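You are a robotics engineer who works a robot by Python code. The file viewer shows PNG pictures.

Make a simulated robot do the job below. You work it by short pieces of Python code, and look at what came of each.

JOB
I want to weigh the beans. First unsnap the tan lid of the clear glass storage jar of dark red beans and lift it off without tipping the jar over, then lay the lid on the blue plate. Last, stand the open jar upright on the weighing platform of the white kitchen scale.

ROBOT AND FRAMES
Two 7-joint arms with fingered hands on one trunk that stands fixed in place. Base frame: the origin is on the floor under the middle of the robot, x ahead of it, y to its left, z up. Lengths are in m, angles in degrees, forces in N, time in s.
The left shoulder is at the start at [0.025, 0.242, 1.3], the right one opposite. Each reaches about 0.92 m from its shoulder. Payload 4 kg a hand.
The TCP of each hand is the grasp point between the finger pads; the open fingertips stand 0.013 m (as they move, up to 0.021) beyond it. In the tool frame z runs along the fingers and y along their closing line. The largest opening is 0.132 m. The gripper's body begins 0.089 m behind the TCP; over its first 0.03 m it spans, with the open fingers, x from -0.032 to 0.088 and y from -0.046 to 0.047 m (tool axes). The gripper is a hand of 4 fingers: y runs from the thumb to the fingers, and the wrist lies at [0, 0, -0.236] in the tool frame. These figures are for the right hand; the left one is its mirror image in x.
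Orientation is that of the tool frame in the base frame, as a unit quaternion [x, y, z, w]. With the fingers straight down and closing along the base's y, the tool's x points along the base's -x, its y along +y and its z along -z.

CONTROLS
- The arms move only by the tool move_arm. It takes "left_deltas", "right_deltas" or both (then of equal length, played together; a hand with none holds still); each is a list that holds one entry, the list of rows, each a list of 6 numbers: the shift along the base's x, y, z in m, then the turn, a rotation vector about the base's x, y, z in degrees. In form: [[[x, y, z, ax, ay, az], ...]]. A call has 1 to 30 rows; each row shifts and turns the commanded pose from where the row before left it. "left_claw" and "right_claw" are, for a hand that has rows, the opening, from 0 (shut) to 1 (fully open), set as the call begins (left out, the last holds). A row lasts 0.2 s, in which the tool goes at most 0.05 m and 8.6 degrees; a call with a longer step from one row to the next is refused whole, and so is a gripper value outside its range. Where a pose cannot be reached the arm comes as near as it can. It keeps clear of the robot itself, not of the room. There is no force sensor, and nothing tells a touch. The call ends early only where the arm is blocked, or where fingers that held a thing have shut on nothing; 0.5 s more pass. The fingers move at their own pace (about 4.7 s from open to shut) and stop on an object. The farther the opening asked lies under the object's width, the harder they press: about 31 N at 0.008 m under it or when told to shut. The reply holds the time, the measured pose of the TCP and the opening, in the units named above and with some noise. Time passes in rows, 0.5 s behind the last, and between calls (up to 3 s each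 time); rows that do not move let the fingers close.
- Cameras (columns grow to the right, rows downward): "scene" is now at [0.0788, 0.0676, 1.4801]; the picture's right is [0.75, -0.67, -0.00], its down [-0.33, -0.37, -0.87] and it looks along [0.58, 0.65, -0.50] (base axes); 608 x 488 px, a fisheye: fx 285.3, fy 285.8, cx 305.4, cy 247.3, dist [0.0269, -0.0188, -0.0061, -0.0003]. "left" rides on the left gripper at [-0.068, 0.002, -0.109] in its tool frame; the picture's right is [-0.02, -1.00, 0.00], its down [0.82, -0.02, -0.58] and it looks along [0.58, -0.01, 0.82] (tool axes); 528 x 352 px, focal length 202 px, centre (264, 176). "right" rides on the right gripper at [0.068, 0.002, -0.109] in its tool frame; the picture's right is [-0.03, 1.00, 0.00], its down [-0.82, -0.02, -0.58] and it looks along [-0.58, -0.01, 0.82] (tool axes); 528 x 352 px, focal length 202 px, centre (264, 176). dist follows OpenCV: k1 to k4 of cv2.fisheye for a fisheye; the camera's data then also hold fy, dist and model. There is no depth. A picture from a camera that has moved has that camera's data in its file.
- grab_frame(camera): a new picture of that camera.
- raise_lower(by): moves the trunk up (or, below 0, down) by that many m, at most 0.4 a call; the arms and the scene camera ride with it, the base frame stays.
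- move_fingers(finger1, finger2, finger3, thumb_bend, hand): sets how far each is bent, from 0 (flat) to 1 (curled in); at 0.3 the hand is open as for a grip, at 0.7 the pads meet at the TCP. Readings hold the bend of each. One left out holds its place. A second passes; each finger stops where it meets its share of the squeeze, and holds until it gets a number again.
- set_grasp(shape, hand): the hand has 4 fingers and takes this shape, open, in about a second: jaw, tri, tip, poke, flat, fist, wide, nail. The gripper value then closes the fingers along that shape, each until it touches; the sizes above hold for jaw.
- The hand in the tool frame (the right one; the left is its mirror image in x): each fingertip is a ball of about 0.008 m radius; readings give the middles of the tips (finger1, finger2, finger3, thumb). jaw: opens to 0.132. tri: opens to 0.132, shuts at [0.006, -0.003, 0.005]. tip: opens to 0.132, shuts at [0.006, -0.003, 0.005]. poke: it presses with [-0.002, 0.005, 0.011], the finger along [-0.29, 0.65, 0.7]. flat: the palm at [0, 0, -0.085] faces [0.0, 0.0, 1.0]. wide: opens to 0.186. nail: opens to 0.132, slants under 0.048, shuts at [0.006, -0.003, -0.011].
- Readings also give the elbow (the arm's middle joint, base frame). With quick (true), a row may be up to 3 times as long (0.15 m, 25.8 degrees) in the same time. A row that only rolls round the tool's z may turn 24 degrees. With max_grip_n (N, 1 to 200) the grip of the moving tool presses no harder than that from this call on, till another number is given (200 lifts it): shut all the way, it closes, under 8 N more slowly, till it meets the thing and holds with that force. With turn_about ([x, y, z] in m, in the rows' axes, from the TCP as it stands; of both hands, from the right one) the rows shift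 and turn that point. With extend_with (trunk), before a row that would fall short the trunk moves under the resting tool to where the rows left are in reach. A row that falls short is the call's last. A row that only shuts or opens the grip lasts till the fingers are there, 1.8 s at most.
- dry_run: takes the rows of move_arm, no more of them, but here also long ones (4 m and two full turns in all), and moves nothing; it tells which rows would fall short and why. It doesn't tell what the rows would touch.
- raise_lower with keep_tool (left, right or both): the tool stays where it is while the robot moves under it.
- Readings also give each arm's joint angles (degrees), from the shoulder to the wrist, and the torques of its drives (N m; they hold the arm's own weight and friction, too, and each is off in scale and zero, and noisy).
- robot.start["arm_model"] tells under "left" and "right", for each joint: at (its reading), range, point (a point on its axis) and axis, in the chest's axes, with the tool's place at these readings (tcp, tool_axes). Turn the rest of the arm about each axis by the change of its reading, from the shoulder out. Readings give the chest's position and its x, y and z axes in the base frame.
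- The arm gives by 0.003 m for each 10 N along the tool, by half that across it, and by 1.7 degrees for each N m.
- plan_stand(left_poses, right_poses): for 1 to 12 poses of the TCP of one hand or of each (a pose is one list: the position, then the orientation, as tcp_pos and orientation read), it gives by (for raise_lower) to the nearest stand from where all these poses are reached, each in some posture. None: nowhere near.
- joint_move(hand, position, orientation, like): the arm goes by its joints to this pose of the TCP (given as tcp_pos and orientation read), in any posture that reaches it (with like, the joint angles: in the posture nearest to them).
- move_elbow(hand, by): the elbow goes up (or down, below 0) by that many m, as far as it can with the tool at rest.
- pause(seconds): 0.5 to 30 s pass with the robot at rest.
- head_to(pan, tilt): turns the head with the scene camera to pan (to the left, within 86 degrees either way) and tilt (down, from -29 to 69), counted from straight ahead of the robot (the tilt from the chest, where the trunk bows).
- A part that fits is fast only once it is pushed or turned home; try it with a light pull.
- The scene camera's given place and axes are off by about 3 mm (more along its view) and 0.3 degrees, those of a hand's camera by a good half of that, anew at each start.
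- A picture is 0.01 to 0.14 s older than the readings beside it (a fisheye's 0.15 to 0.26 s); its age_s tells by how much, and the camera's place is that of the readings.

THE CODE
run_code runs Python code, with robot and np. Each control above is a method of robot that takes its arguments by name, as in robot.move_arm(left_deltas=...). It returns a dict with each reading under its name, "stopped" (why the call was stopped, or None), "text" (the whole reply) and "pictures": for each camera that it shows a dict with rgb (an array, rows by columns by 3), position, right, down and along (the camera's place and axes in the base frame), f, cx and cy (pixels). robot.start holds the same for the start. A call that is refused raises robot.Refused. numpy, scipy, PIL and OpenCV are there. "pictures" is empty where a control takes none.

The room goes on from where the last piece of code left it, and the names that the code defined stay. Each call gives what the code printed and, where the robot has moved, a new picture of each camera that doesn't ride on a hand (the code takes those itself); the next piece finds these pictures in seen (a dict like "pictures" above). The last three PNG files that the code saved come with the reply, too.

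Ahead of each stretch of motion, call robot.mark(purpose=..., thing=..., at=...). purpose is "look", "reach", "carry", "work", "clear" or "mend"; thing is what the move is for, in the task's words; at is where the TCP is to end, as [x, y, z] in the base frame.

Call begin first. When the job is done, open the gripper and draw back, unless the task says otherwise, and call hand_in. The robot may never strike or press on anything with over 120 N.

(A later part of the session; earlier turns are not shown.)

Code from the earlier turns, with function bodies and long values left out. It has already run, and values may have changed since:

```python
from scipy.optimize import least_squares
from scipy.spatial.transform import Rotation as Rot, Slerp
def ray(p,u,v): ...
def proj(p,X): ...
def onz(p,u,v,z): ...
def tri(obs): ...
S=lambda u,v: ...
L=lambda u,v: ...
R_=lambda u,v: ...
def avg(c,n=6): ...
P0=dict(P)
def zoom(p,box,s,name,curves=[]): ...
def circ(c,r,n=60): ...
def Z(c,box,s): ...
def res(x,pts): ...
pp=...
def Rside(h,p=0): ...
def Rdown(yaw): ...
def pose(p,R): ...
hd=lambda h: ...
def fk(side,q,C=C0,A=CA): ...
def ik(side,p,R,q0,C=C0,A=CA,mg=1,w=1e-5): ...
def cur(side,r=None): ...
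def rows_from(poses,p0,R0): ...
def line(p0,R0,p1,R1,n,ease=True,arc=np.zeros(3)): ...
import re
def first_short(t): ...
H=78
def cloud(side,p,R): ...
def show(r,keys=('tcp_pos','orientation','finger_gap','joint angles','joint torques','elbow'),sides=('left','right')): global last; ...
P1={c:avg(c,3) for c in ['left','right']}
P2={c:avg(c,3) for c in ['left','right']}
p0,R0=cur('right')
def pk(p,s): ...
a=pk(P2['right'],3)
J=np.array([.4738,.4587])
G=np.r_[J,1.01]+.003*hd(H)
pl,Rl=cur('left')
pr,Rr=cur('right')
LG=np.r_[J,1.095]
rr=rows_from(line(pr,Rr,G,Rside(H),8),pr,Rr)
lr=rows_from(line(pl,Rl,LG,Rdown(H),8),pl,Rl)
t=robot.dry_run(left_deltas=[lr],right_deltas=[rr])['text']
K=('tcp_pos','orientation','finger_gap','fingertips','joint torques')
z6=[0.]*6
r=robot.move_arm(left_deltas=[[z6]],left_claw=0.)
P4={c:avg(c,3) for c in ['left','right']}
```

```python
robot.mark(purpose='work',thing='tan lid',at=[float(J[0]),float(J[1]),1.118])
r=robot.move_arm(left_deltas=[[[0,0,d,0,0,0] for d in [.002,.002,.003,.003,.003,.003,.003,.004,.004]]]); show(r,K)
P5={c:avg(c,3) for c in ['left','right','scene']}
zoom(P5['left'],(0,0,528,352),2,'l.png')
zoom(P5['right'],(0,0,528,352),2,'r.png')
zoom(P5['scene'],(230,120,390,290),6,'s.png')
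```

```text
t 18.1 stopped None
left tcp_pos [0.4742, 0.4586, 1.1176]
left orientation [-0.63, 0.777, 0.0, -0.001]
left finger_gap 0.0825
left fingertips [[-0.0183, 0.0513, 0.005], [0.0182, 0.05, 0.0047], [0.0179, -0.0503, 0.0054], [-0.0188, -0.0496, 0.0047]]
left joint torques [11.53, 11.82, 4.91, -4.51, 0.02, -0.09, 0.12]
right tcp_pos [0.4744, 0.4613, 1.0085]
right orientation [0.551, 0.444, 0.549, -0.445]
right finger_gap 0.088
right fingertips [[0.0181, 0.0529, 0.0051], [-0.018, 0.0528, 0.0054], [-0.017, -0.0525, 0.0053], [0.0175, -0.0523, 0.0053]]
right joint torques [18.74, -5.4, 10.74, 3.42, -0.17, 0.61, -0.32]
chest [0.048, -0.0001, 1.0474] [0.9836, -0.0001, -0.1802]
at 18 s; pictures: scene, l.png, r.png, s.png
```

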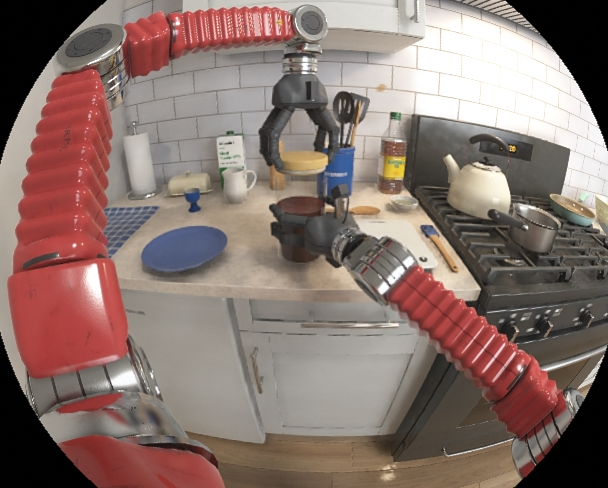

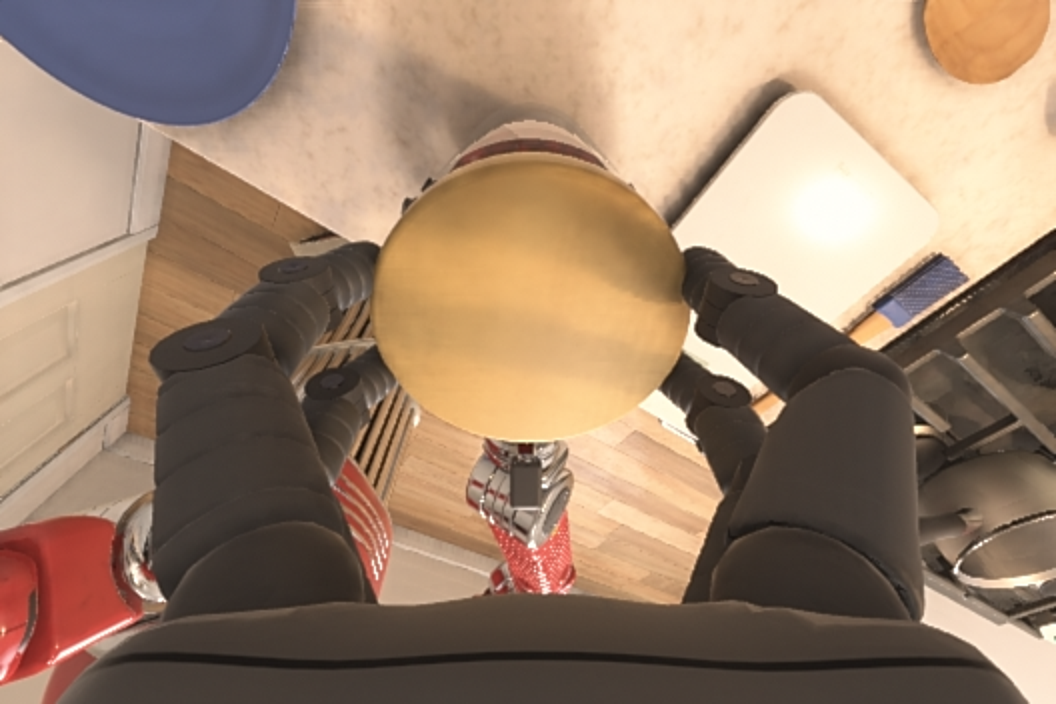

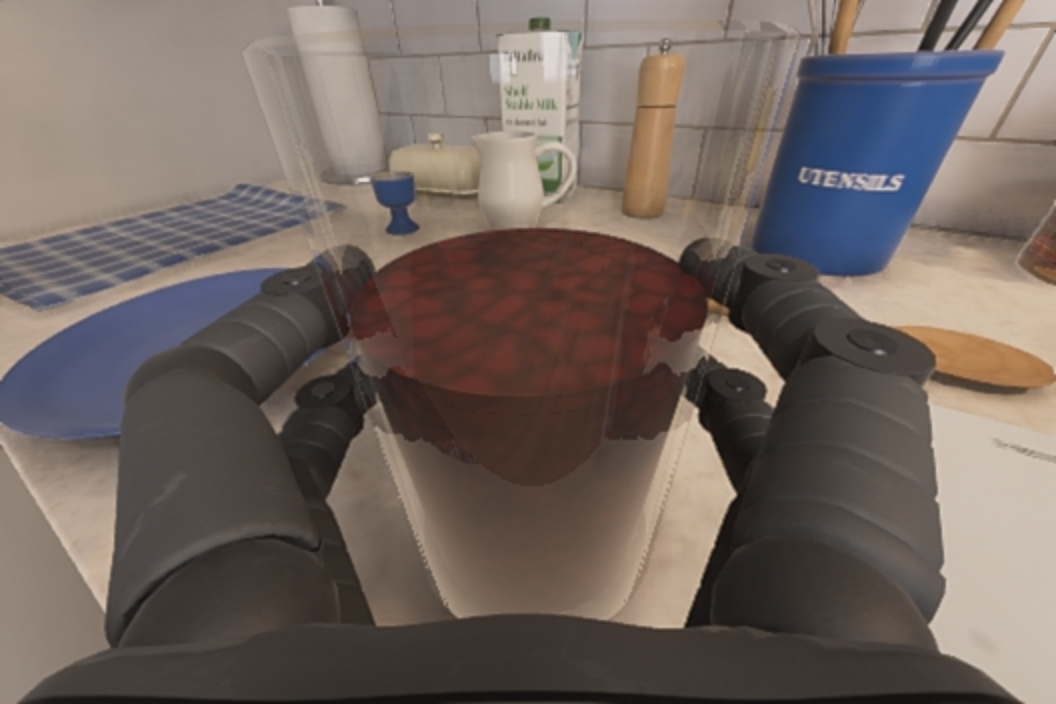

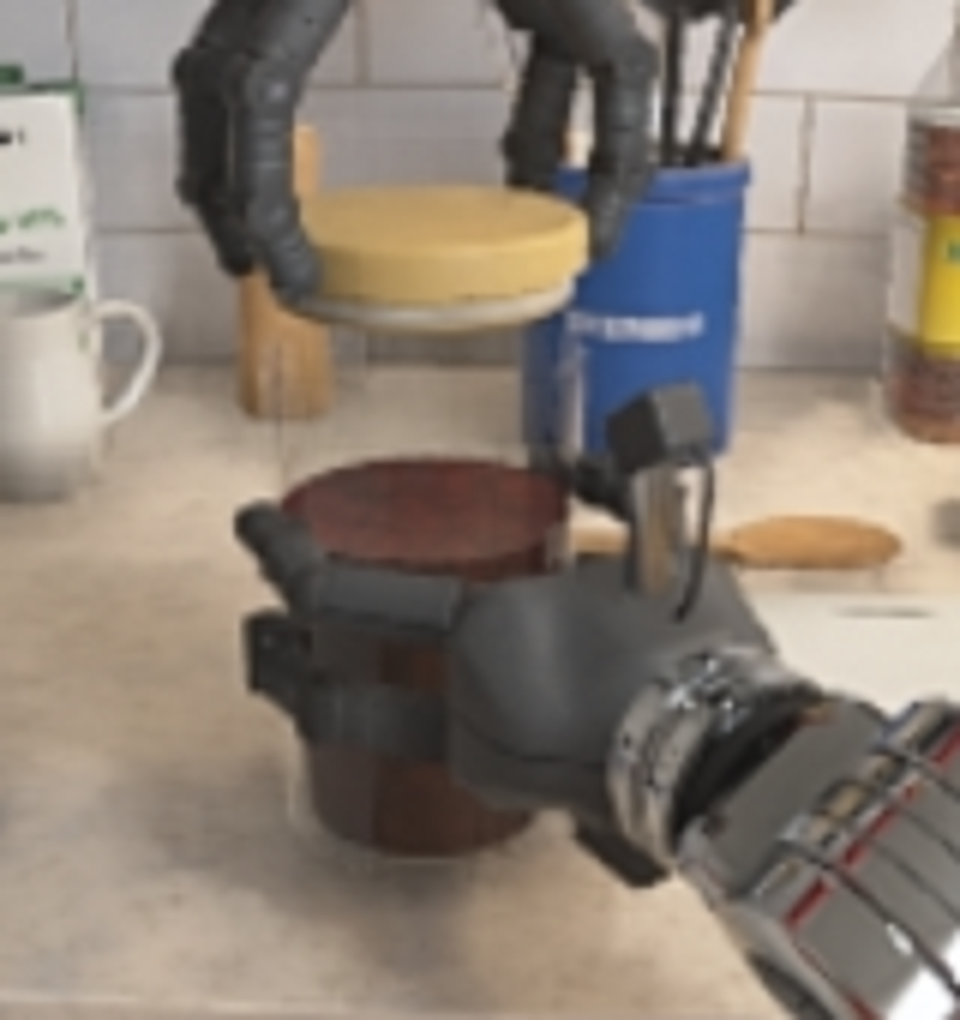

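```python
def bez(ctrl,R0,R1,n):
    ctrl=np.array(ctrl,float)
    def B(t):
        c=ctrl.copy()
        while len(c)>1: c=c[:-1]*(1-t)+c[1:]*t
        return c[0]
    T=np.linspace(0,1,300); X=np.array([B(t) for t in T]); s=np.r_[0,np.cumsum(np.linalg.norm(np.diff(X,axis=0),axis=1))]; s/=s[-1]
    rv=(R1*R0.inv()).as_rotvec(); out=[]
    for i in range(1,n+1):
        t=i/n; e=.25*t+.75*(3*t*t-2*t**3)
        out.append((B(np.interp(e,s,T)),Rot.from_rotvec(rv*e)*R0))
    return out
PL=np.array([.282,.635])
pl=np.r_[J,1.1185]; Rl=Rdown(H)
E=np.r_[PL,.975]
ps=bez([pl,pl+[-.06,.055,.03],np.r_[PL,1.15],E],Rl,Rl,13)
print([(round(float(np.linalg.norm(p[:2]-J)),3),round(float(p[2]),3)) for p,_ in ps])
lr=rows_from(ps,pl,Rl)
t=robot.dry_run(left_deltas=[lr])['text']; print(t)
if t.startswith('every row'):
    robot.mark(purpose='carry',thing='tan lid',at=[float(PL[0]),float(PL[1]),.94])
    r=robot.move_arm(left_deltas=[lr]); show(r,K)
    P6={c:avg(c,4) for c in ['left','right','scene']}
    zoom(P6['left'],(0,0,528,352),3,'l.png')
    zoom(P6['right'],(0,60,200,240),6,'r.png')
    zoom(P6['scene'],(120,180,260,290),8,'s.png')
```

```text
[(0.011, 1.122), (0.03, 1.127), (0.055, 1.132), (0.086, 1.134), (0.121, 1.132), (0.157, 1.125), (0.192, 1.11), (0.221, 1.088), (0.241, 1.06), (0.253, 1.031), (0.258, 1.006), (0.26, 0.986), (0.261, 0.975)]
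every row is in reach
left fingertips at the last pose, as now bent (base frame): [[0.236, 0.663, 0.969], [0.23, 0.628, 0.969], [0.327, 0.607, 0.969], [0.335, 0.643, 0.969]]
t 21.1 stopped None
left tcp_pos [0.283, 0.6347, 0.9725]
left orientation [-0.63, 0.777, 0.0, -0.001]
left finger_gap 0.0822
left fingertips [[-0.0183, 0.0513, 0.005], [0.0182, 0.05, 0.0047], [0.0179, -0.0503, 0.0054], [-0.0188, -0.0496, 0.0047]]
left joint torques [1.75, 13.8, 7.05, -3.06, 0.06, 0.02, 0.12]
right tcp_pos [0.4743, 0.461, 1.0085]
right orientation [0.551, 0.444, 0.549, -0.445]
right finger_gap 0.0879
right fingertips [[0.0181, 0.0529, 0.0051], [-0.018, 0.0528, 0.0054], [-0.017, -0.0525, 0.0053], [0.0175, -0.0523, 0.0053]]
right joint torques [19.49, -6.32, 10.56, 3.62, -0.02, 1.1, -0.31]
chest [0.0475, -0.0001, 1.0482] [0.9838, -0.0001, -0.1792]
at 21 s; pictures: scene, l.png, r.png, s.png
```

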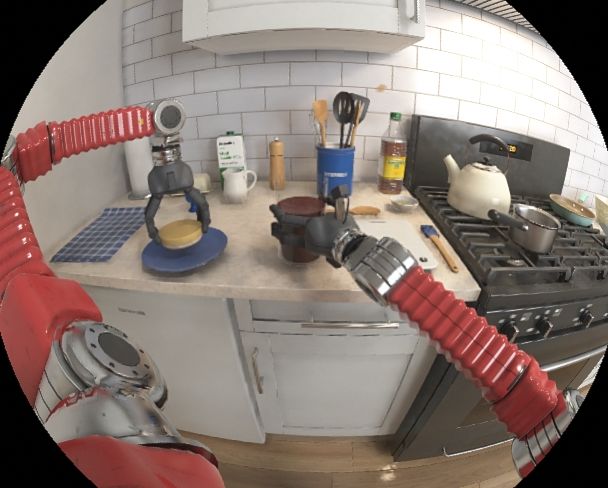

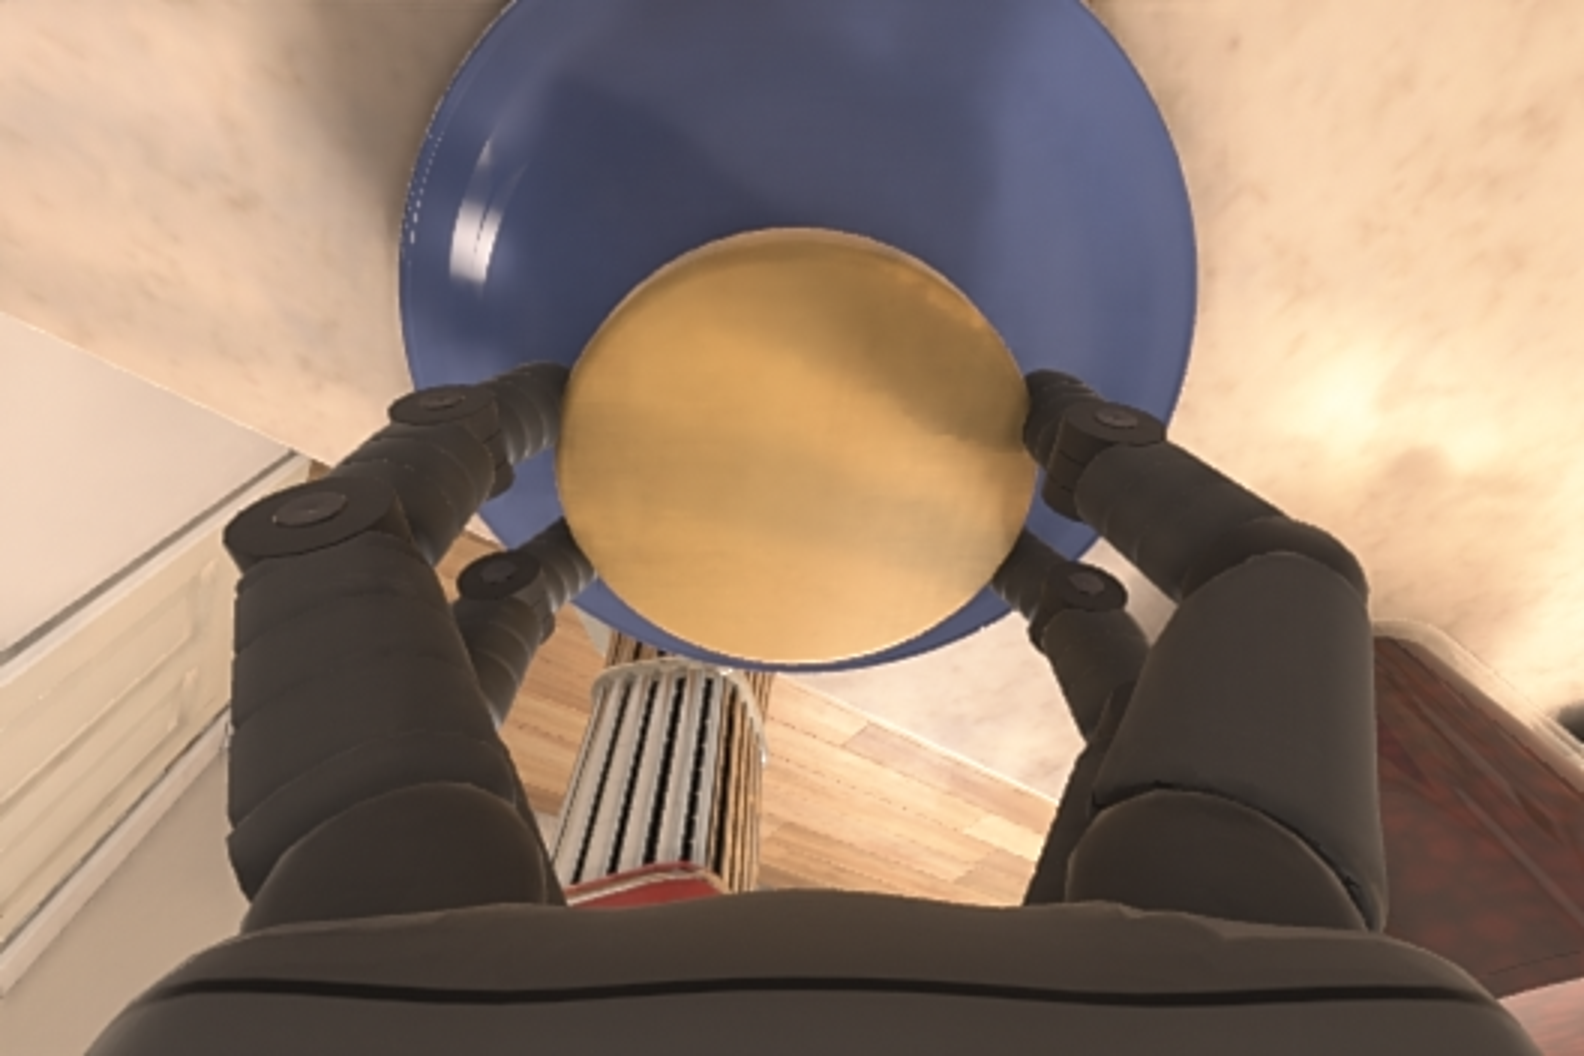

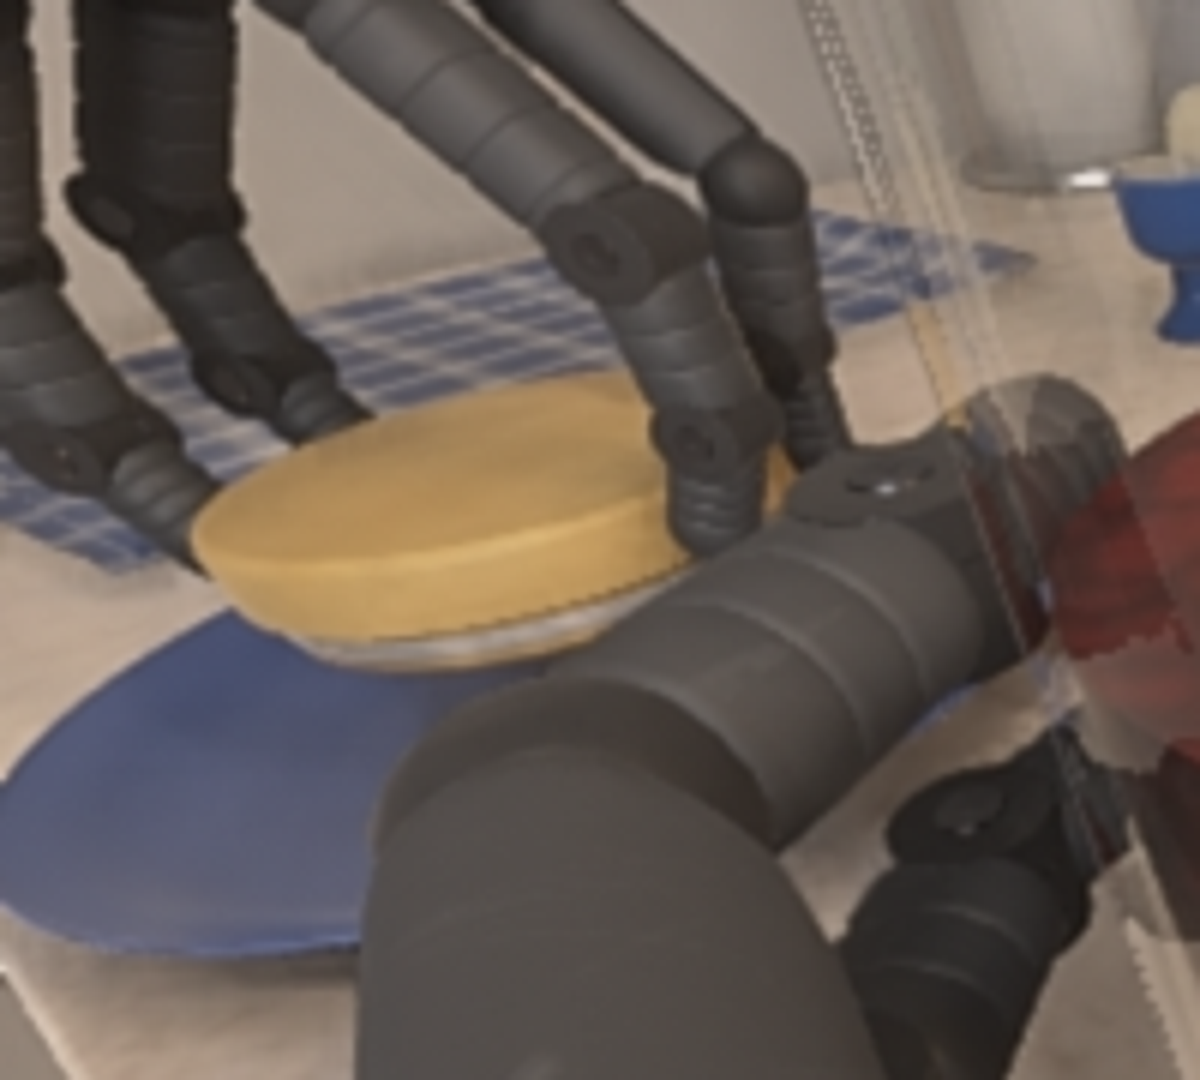

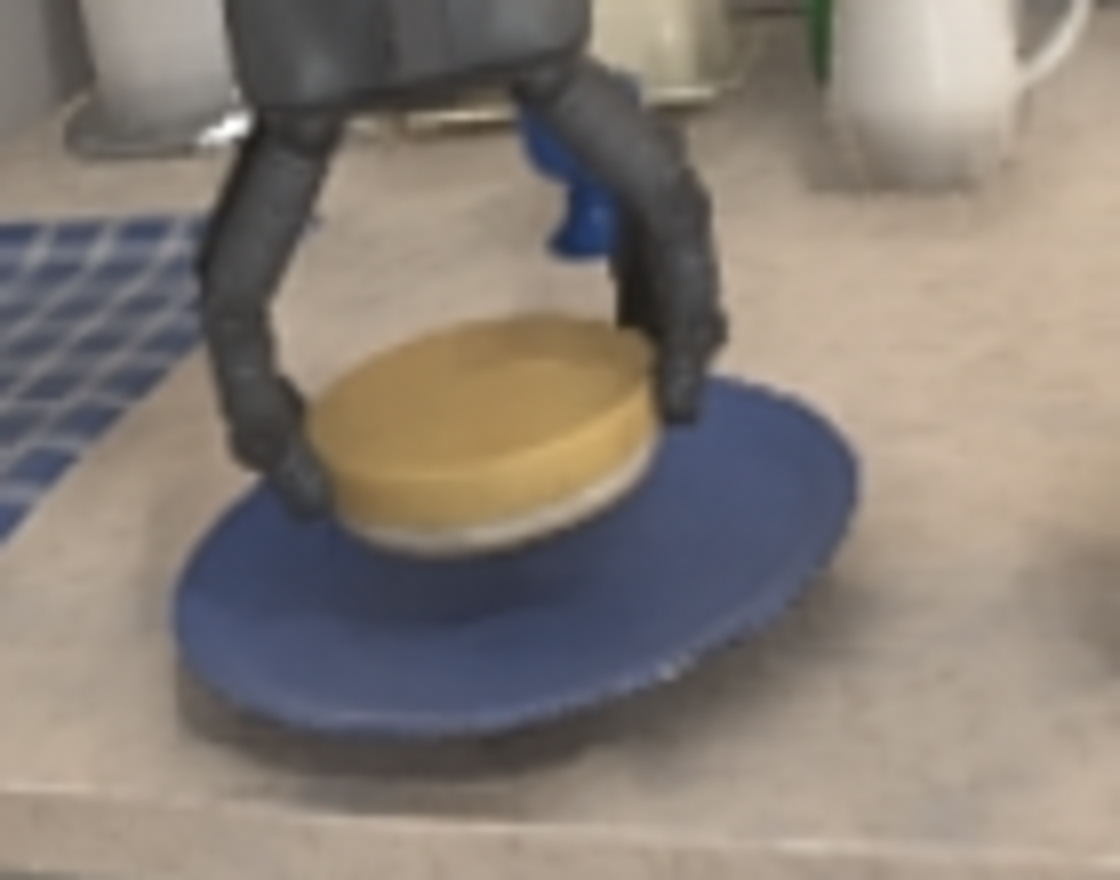

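```python
from scipy.ndimage import map_coordinates, gaussian_filter
def ortho(p,x0,x1,y0,y1,z,res=.001):
    xs=np.arange(x0,x1,res); ys=np.arange(y0,y1,res); X,Y=np.meshgrid(xs,ys)
    uv=proj(p,np.c_[X.ravel(),Y.ravel(),np.full(X.size,z)])
    return map_coordinates(p['rgb'].astype(float).mean(2),[uv[:,1],uv[:,0]],order=1).reshape(X.shape)
def hp(a): return gaussian_filter(a,2)-gaussian_filter(a,7)
def sweep(a,b,box):
    zs_=np.arange(.895,.935,.001); sc=[np.corrcoef(hp(ortho(a,*box,z))[10:-10,10:-10].ravel(),hp(ortho(b,*box,z))[10:-10,10:-10].ravel())[0,1] for z in zs_]
    return zs_[np.argmax(sc)].round(3),np.max(sc).round(2)
print(sweep(P0['left'],P4['left'],(.33,.42,.48,.55)),sweep(P6['left'],P2['left'],(.40,.47,.52,.58)),sweep(P6['left'],P0['left'],(.41,.5,.54,.64)),sweep(P2['right'],P0['right'],(.44,.49,.33,.40)))
a=pk(P6['left'],3); b=lambda u,v:(P6['scene'],120+u/8-.5,180+v/8-.5); c_=pk(P2['right'],3); d_=pk(P4['left'],2)
pp2=[a(*q) for q in [(510,2),(430,125),(399,270),(412,380),(490,535),(800,672),(1090,550),(1197,280),(1160,115),(1085,2)]]+[c_(*q) for q in [(265,445),(510,350),(607,388),(520,458)]]+[d_(*q) for q in [(170,131),(268,20),(20,65),(245,95)]]+pp[8:]
f=least_squares(res,[.28,.64,.92,.1],args=(pp2,));print('plate',f.x,np.round(f.fun,4))
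zoom(P2['left'],(280,20,480,220),5,'l.png')
zoom(P2['right'],(310,130,528,352),5,'r.png')
zoom(P0['right'],(300,80,440,220),7,'s.png')
```

```text
(np.float64(0.925), np.float64(0.48)) (np.float64(0.909), np.float64(0.33)) (np.float64(0.935), np.float64(0.16)) (np.float64(0.895), np.float64(0.6))
plate [0.2832 0.6332 0.9335 0.0991] [ 0.0002  0.0003  0.0005  0.0007  0.002  -0.0004 -0.0008 -0.0021 -0.0021
 -0.0015  0.0047  0.0058 -0.0032  0.0049  0.0016  0.0015 -0.0123  0.0043
  0.0005  0.0002 -0.0015 -0.0025  0.0012 -0.0002 -0.0014 -0.0004]
at 21 s; pictures: l.png, r.png, s.png
```

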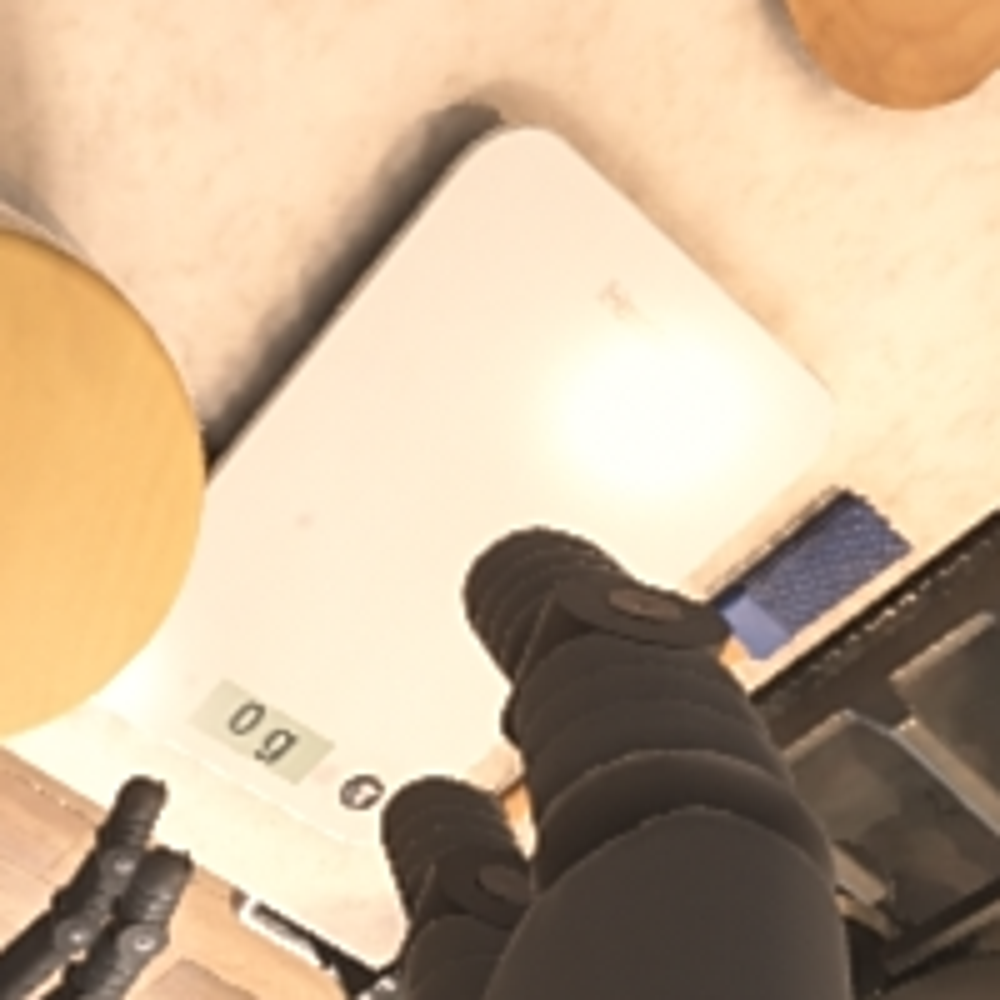

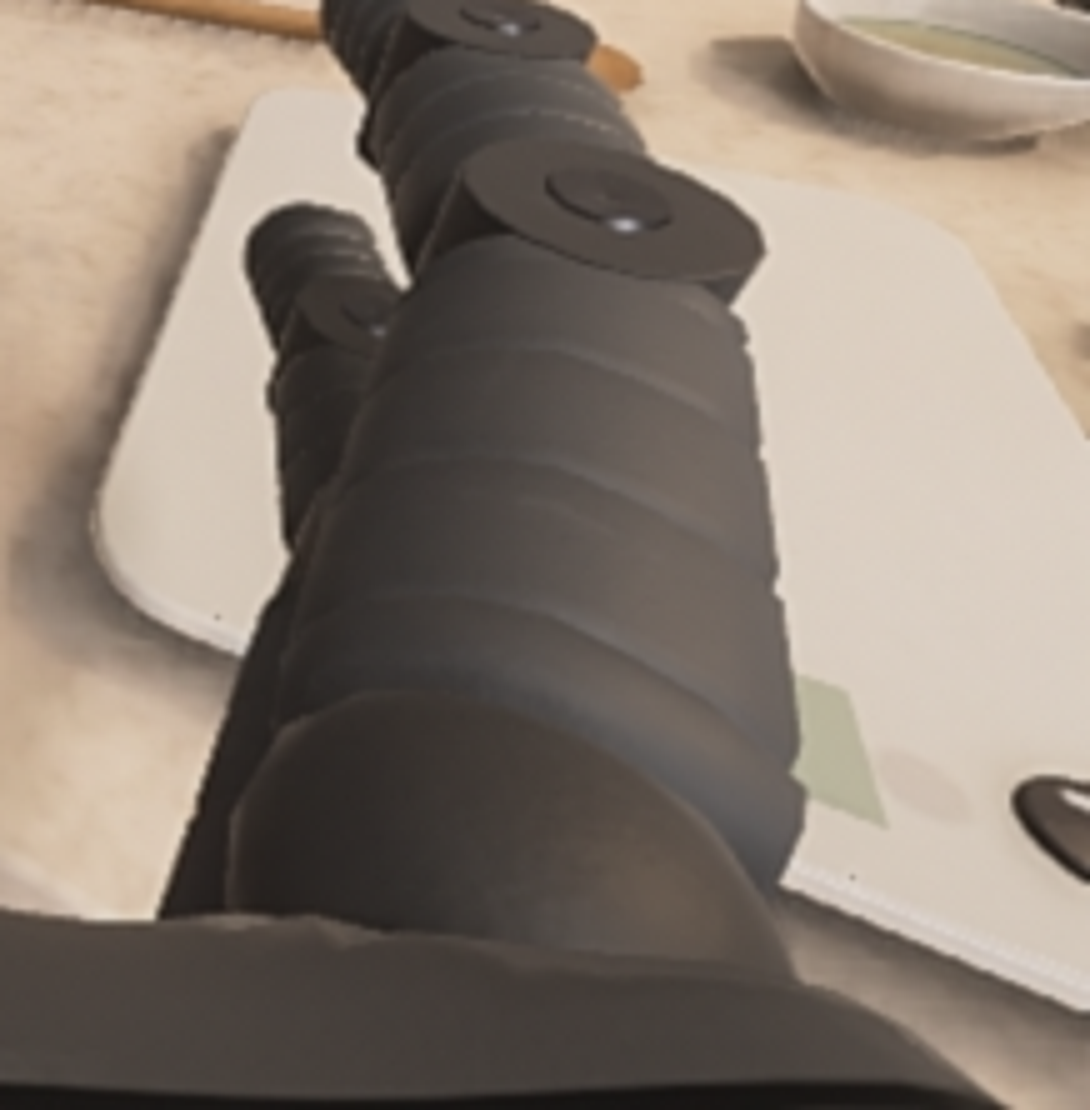

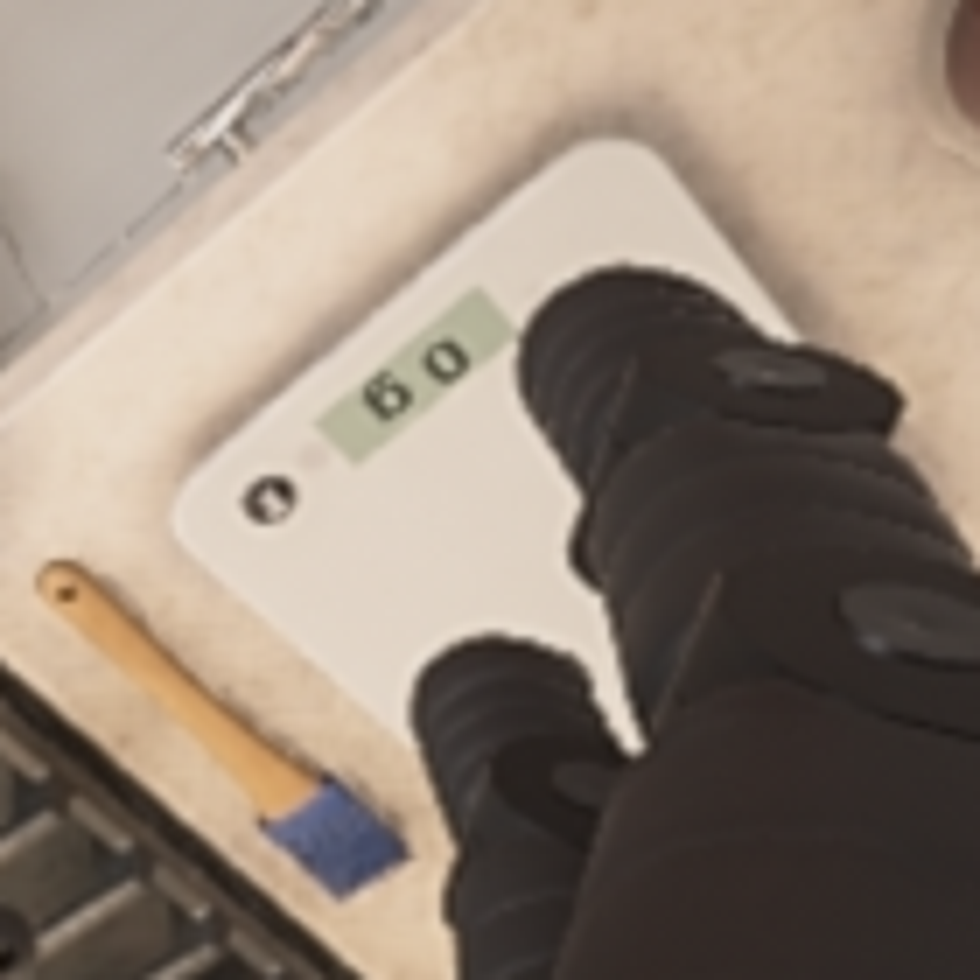

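```python
def ZZ(p,box,s): return lambda u,v:(p,box[0]+u/s-.5,box[1]+v/s-.5)
a=ZZ(P2['left'],(280,20),5); b=ZZ(P2['right'],(310,130),5); c_=ZZ(P0['right'],(300,80),7)
print(tri([a(334,746),b(847,690),c_(355,465),S(1162,598)]))
print(tri([a(300,784),b(888,827),c_(316,424),S(1168,632)]))
print(tri([b(847,690),c_(355,465)]),tri([b(888,827),c_(316,424)]))
for z in [.93]:
    print([onz(*a(*q),z) for q in [(510,100),(850,405),(210,480)]],[onz(*c_(*q),z) for q in [(622,112),(158,515)]])
l6=pk(P6['left'],3); r2=pk(P2['right'],3); l1=pk(P1['left'],2)
ed=[L(1280,0),L(720,490),L(510,675),l6(0,312),l6(290,450),l6(790,676),l6(1055,802),l1(195,117),l1(360,220),l1(570,347),r2(42,357),r2(505,648),r2(960,905),c_(0,430),c_(490,0),S(700,760),S(0,690),S(1400,735)]
def re_(x): 
    n=np.array([np.cos(x[0]),np.sin(x[0])]); return [onz(*e,x[2])[:2]@n-x[1] for e in ed]
f=least_squares(re_,[.78,.54,.91]);print(f.x,f.fun.round(4))
zoom(P2['right'],(220,150,320,215),12,'r.png',[circ([*(J-.003*hd(H)[:2]),.915],.048)])
zoom(P6['scene'],(120,180,260,290),8,'s.png',[circ([.283,.634,.9335],.099),circ([.283,.6347,.952],.045)])
```

```text
(array([0.6073, 0.2769, 0.9334]), [array([0.9, 0.8]), array([-1.6, -2.5]), array([-0.1,  0.4]), array([-0.6,  1.1])])
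(array([0.5928, 0.2607, 0.9322]), [array([-0.1,  0.3]), array([-3.5, -4.4]), array([-0.6,  0.3]), array([0.1, 0.5])])
(array([0.605 , 0.2753, 0.9351]), [array([-0.5, -1.2]), array([-0.4, -0.1])]) (array([0.5893, 0.2586, 0.9361]), [array([-0.9, -2.9]), array([-0.7, -0.4])])
[array([0.6439, 0.489 , 0.93  ]), array([0.7653, 0.3828, 0.93  ]), array([0.5596, 0.3954, 0.93  ])] [array([0.4998, 0.3291, 0.93  ]), array([0.6249, 0.2172, 0.93  ])]
[0.7883 0.5407 0.9105] [ 0.0018  0.0016  0.0003  0.0001 -0.0014  0.0008 -0.0011  0.0029 -0.0011
 -0.004   0.0032 -0.0028  0.0023  0.0014  0.0012 -0.0039 -0.0037  0.0023]
at 21 s; pictures: r.png, s.png
```

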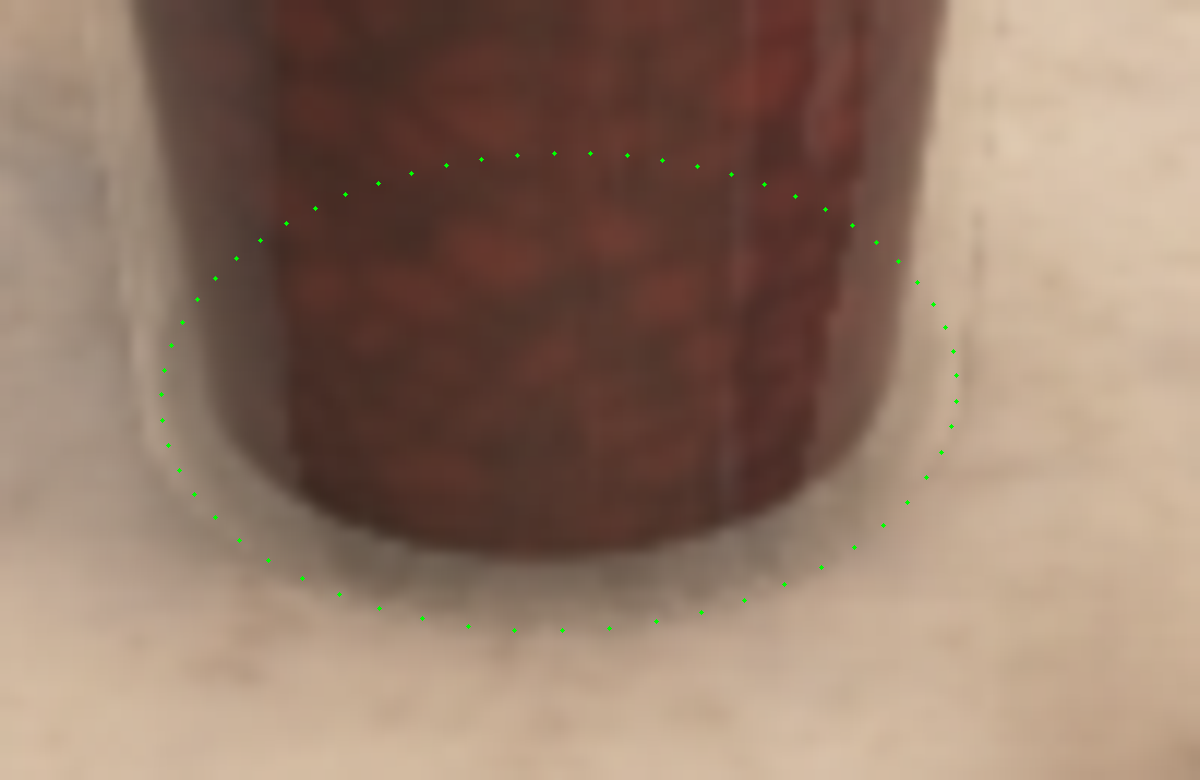

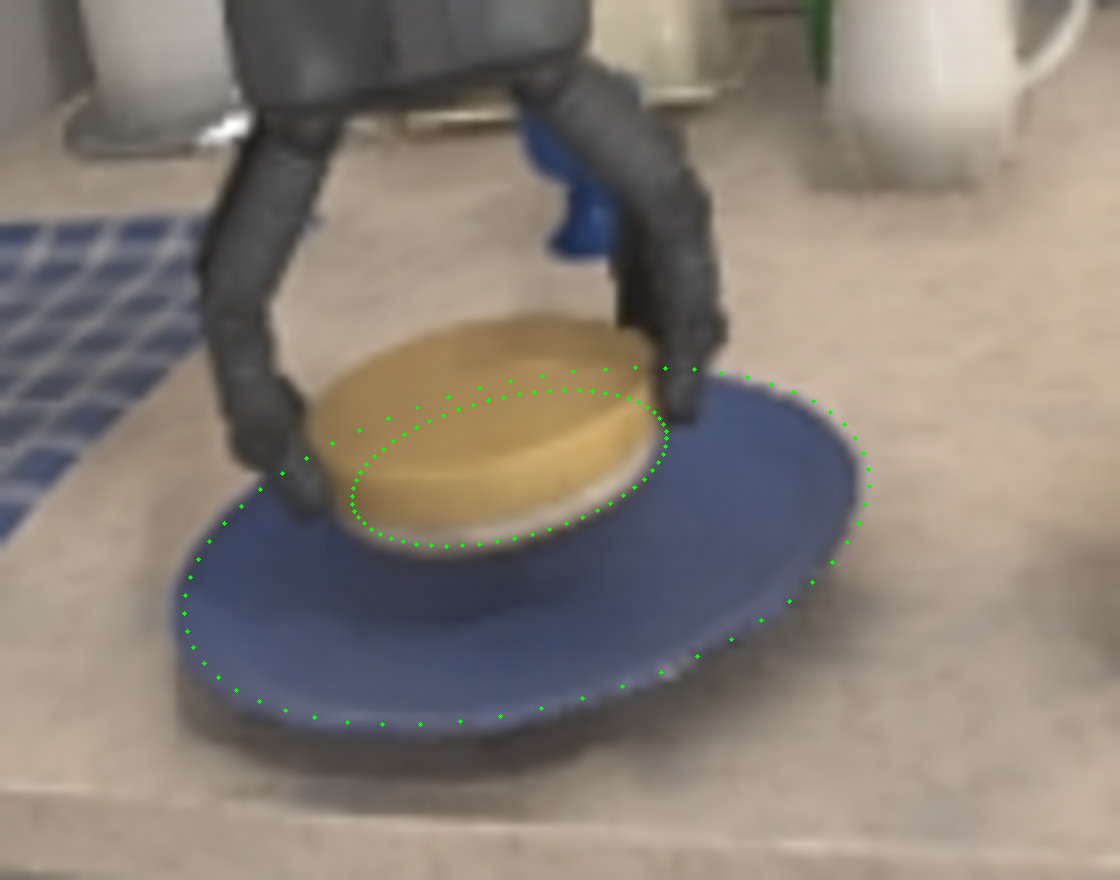

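```python
robot.mark(purpose='carry',thing='tan lid',at=[.283,.634,.939])
r=robot.move_arm(left_deltas=[[[0,0,-d,0,0,0] for d in [.008,.01,.007,.004,.003,.002]]]); show(r,K,('left',))
P7={c:avg(c,4) for c in ['left','right','scene']}
zoom(P7['left'],(0,0,528,352),3,'l.png')
zoom(P7['right'],(0,60,200,240),6,'r.png')
zoom(P7['scene'],(120,180,260,290),8,'s.png')
```

```text
t 22.8 stopped None
left tcp_pos [0.2828, 0.6351, 0.9409]
left orientation [-0.628, 0.778, 0.002, 0.002]
left finger_gap 0.0822
left fingertips [[-0.0183, 0.0513, 0.005], [0.0182, 0.05, 0.0047], [0.0179, -0.0503, 0.0054], [-0.0182, -0.0495, 0.0053]]
left joint torques [1.21, 12.04, 5.9, -2.32, 0.07, -0.32, 0.1]
chest [0.0474, -0.0003, 1.0482] [0.9838, 0.0, -0.179]
at 23 s; pictures: scene, l.png, r.png, s.png
```

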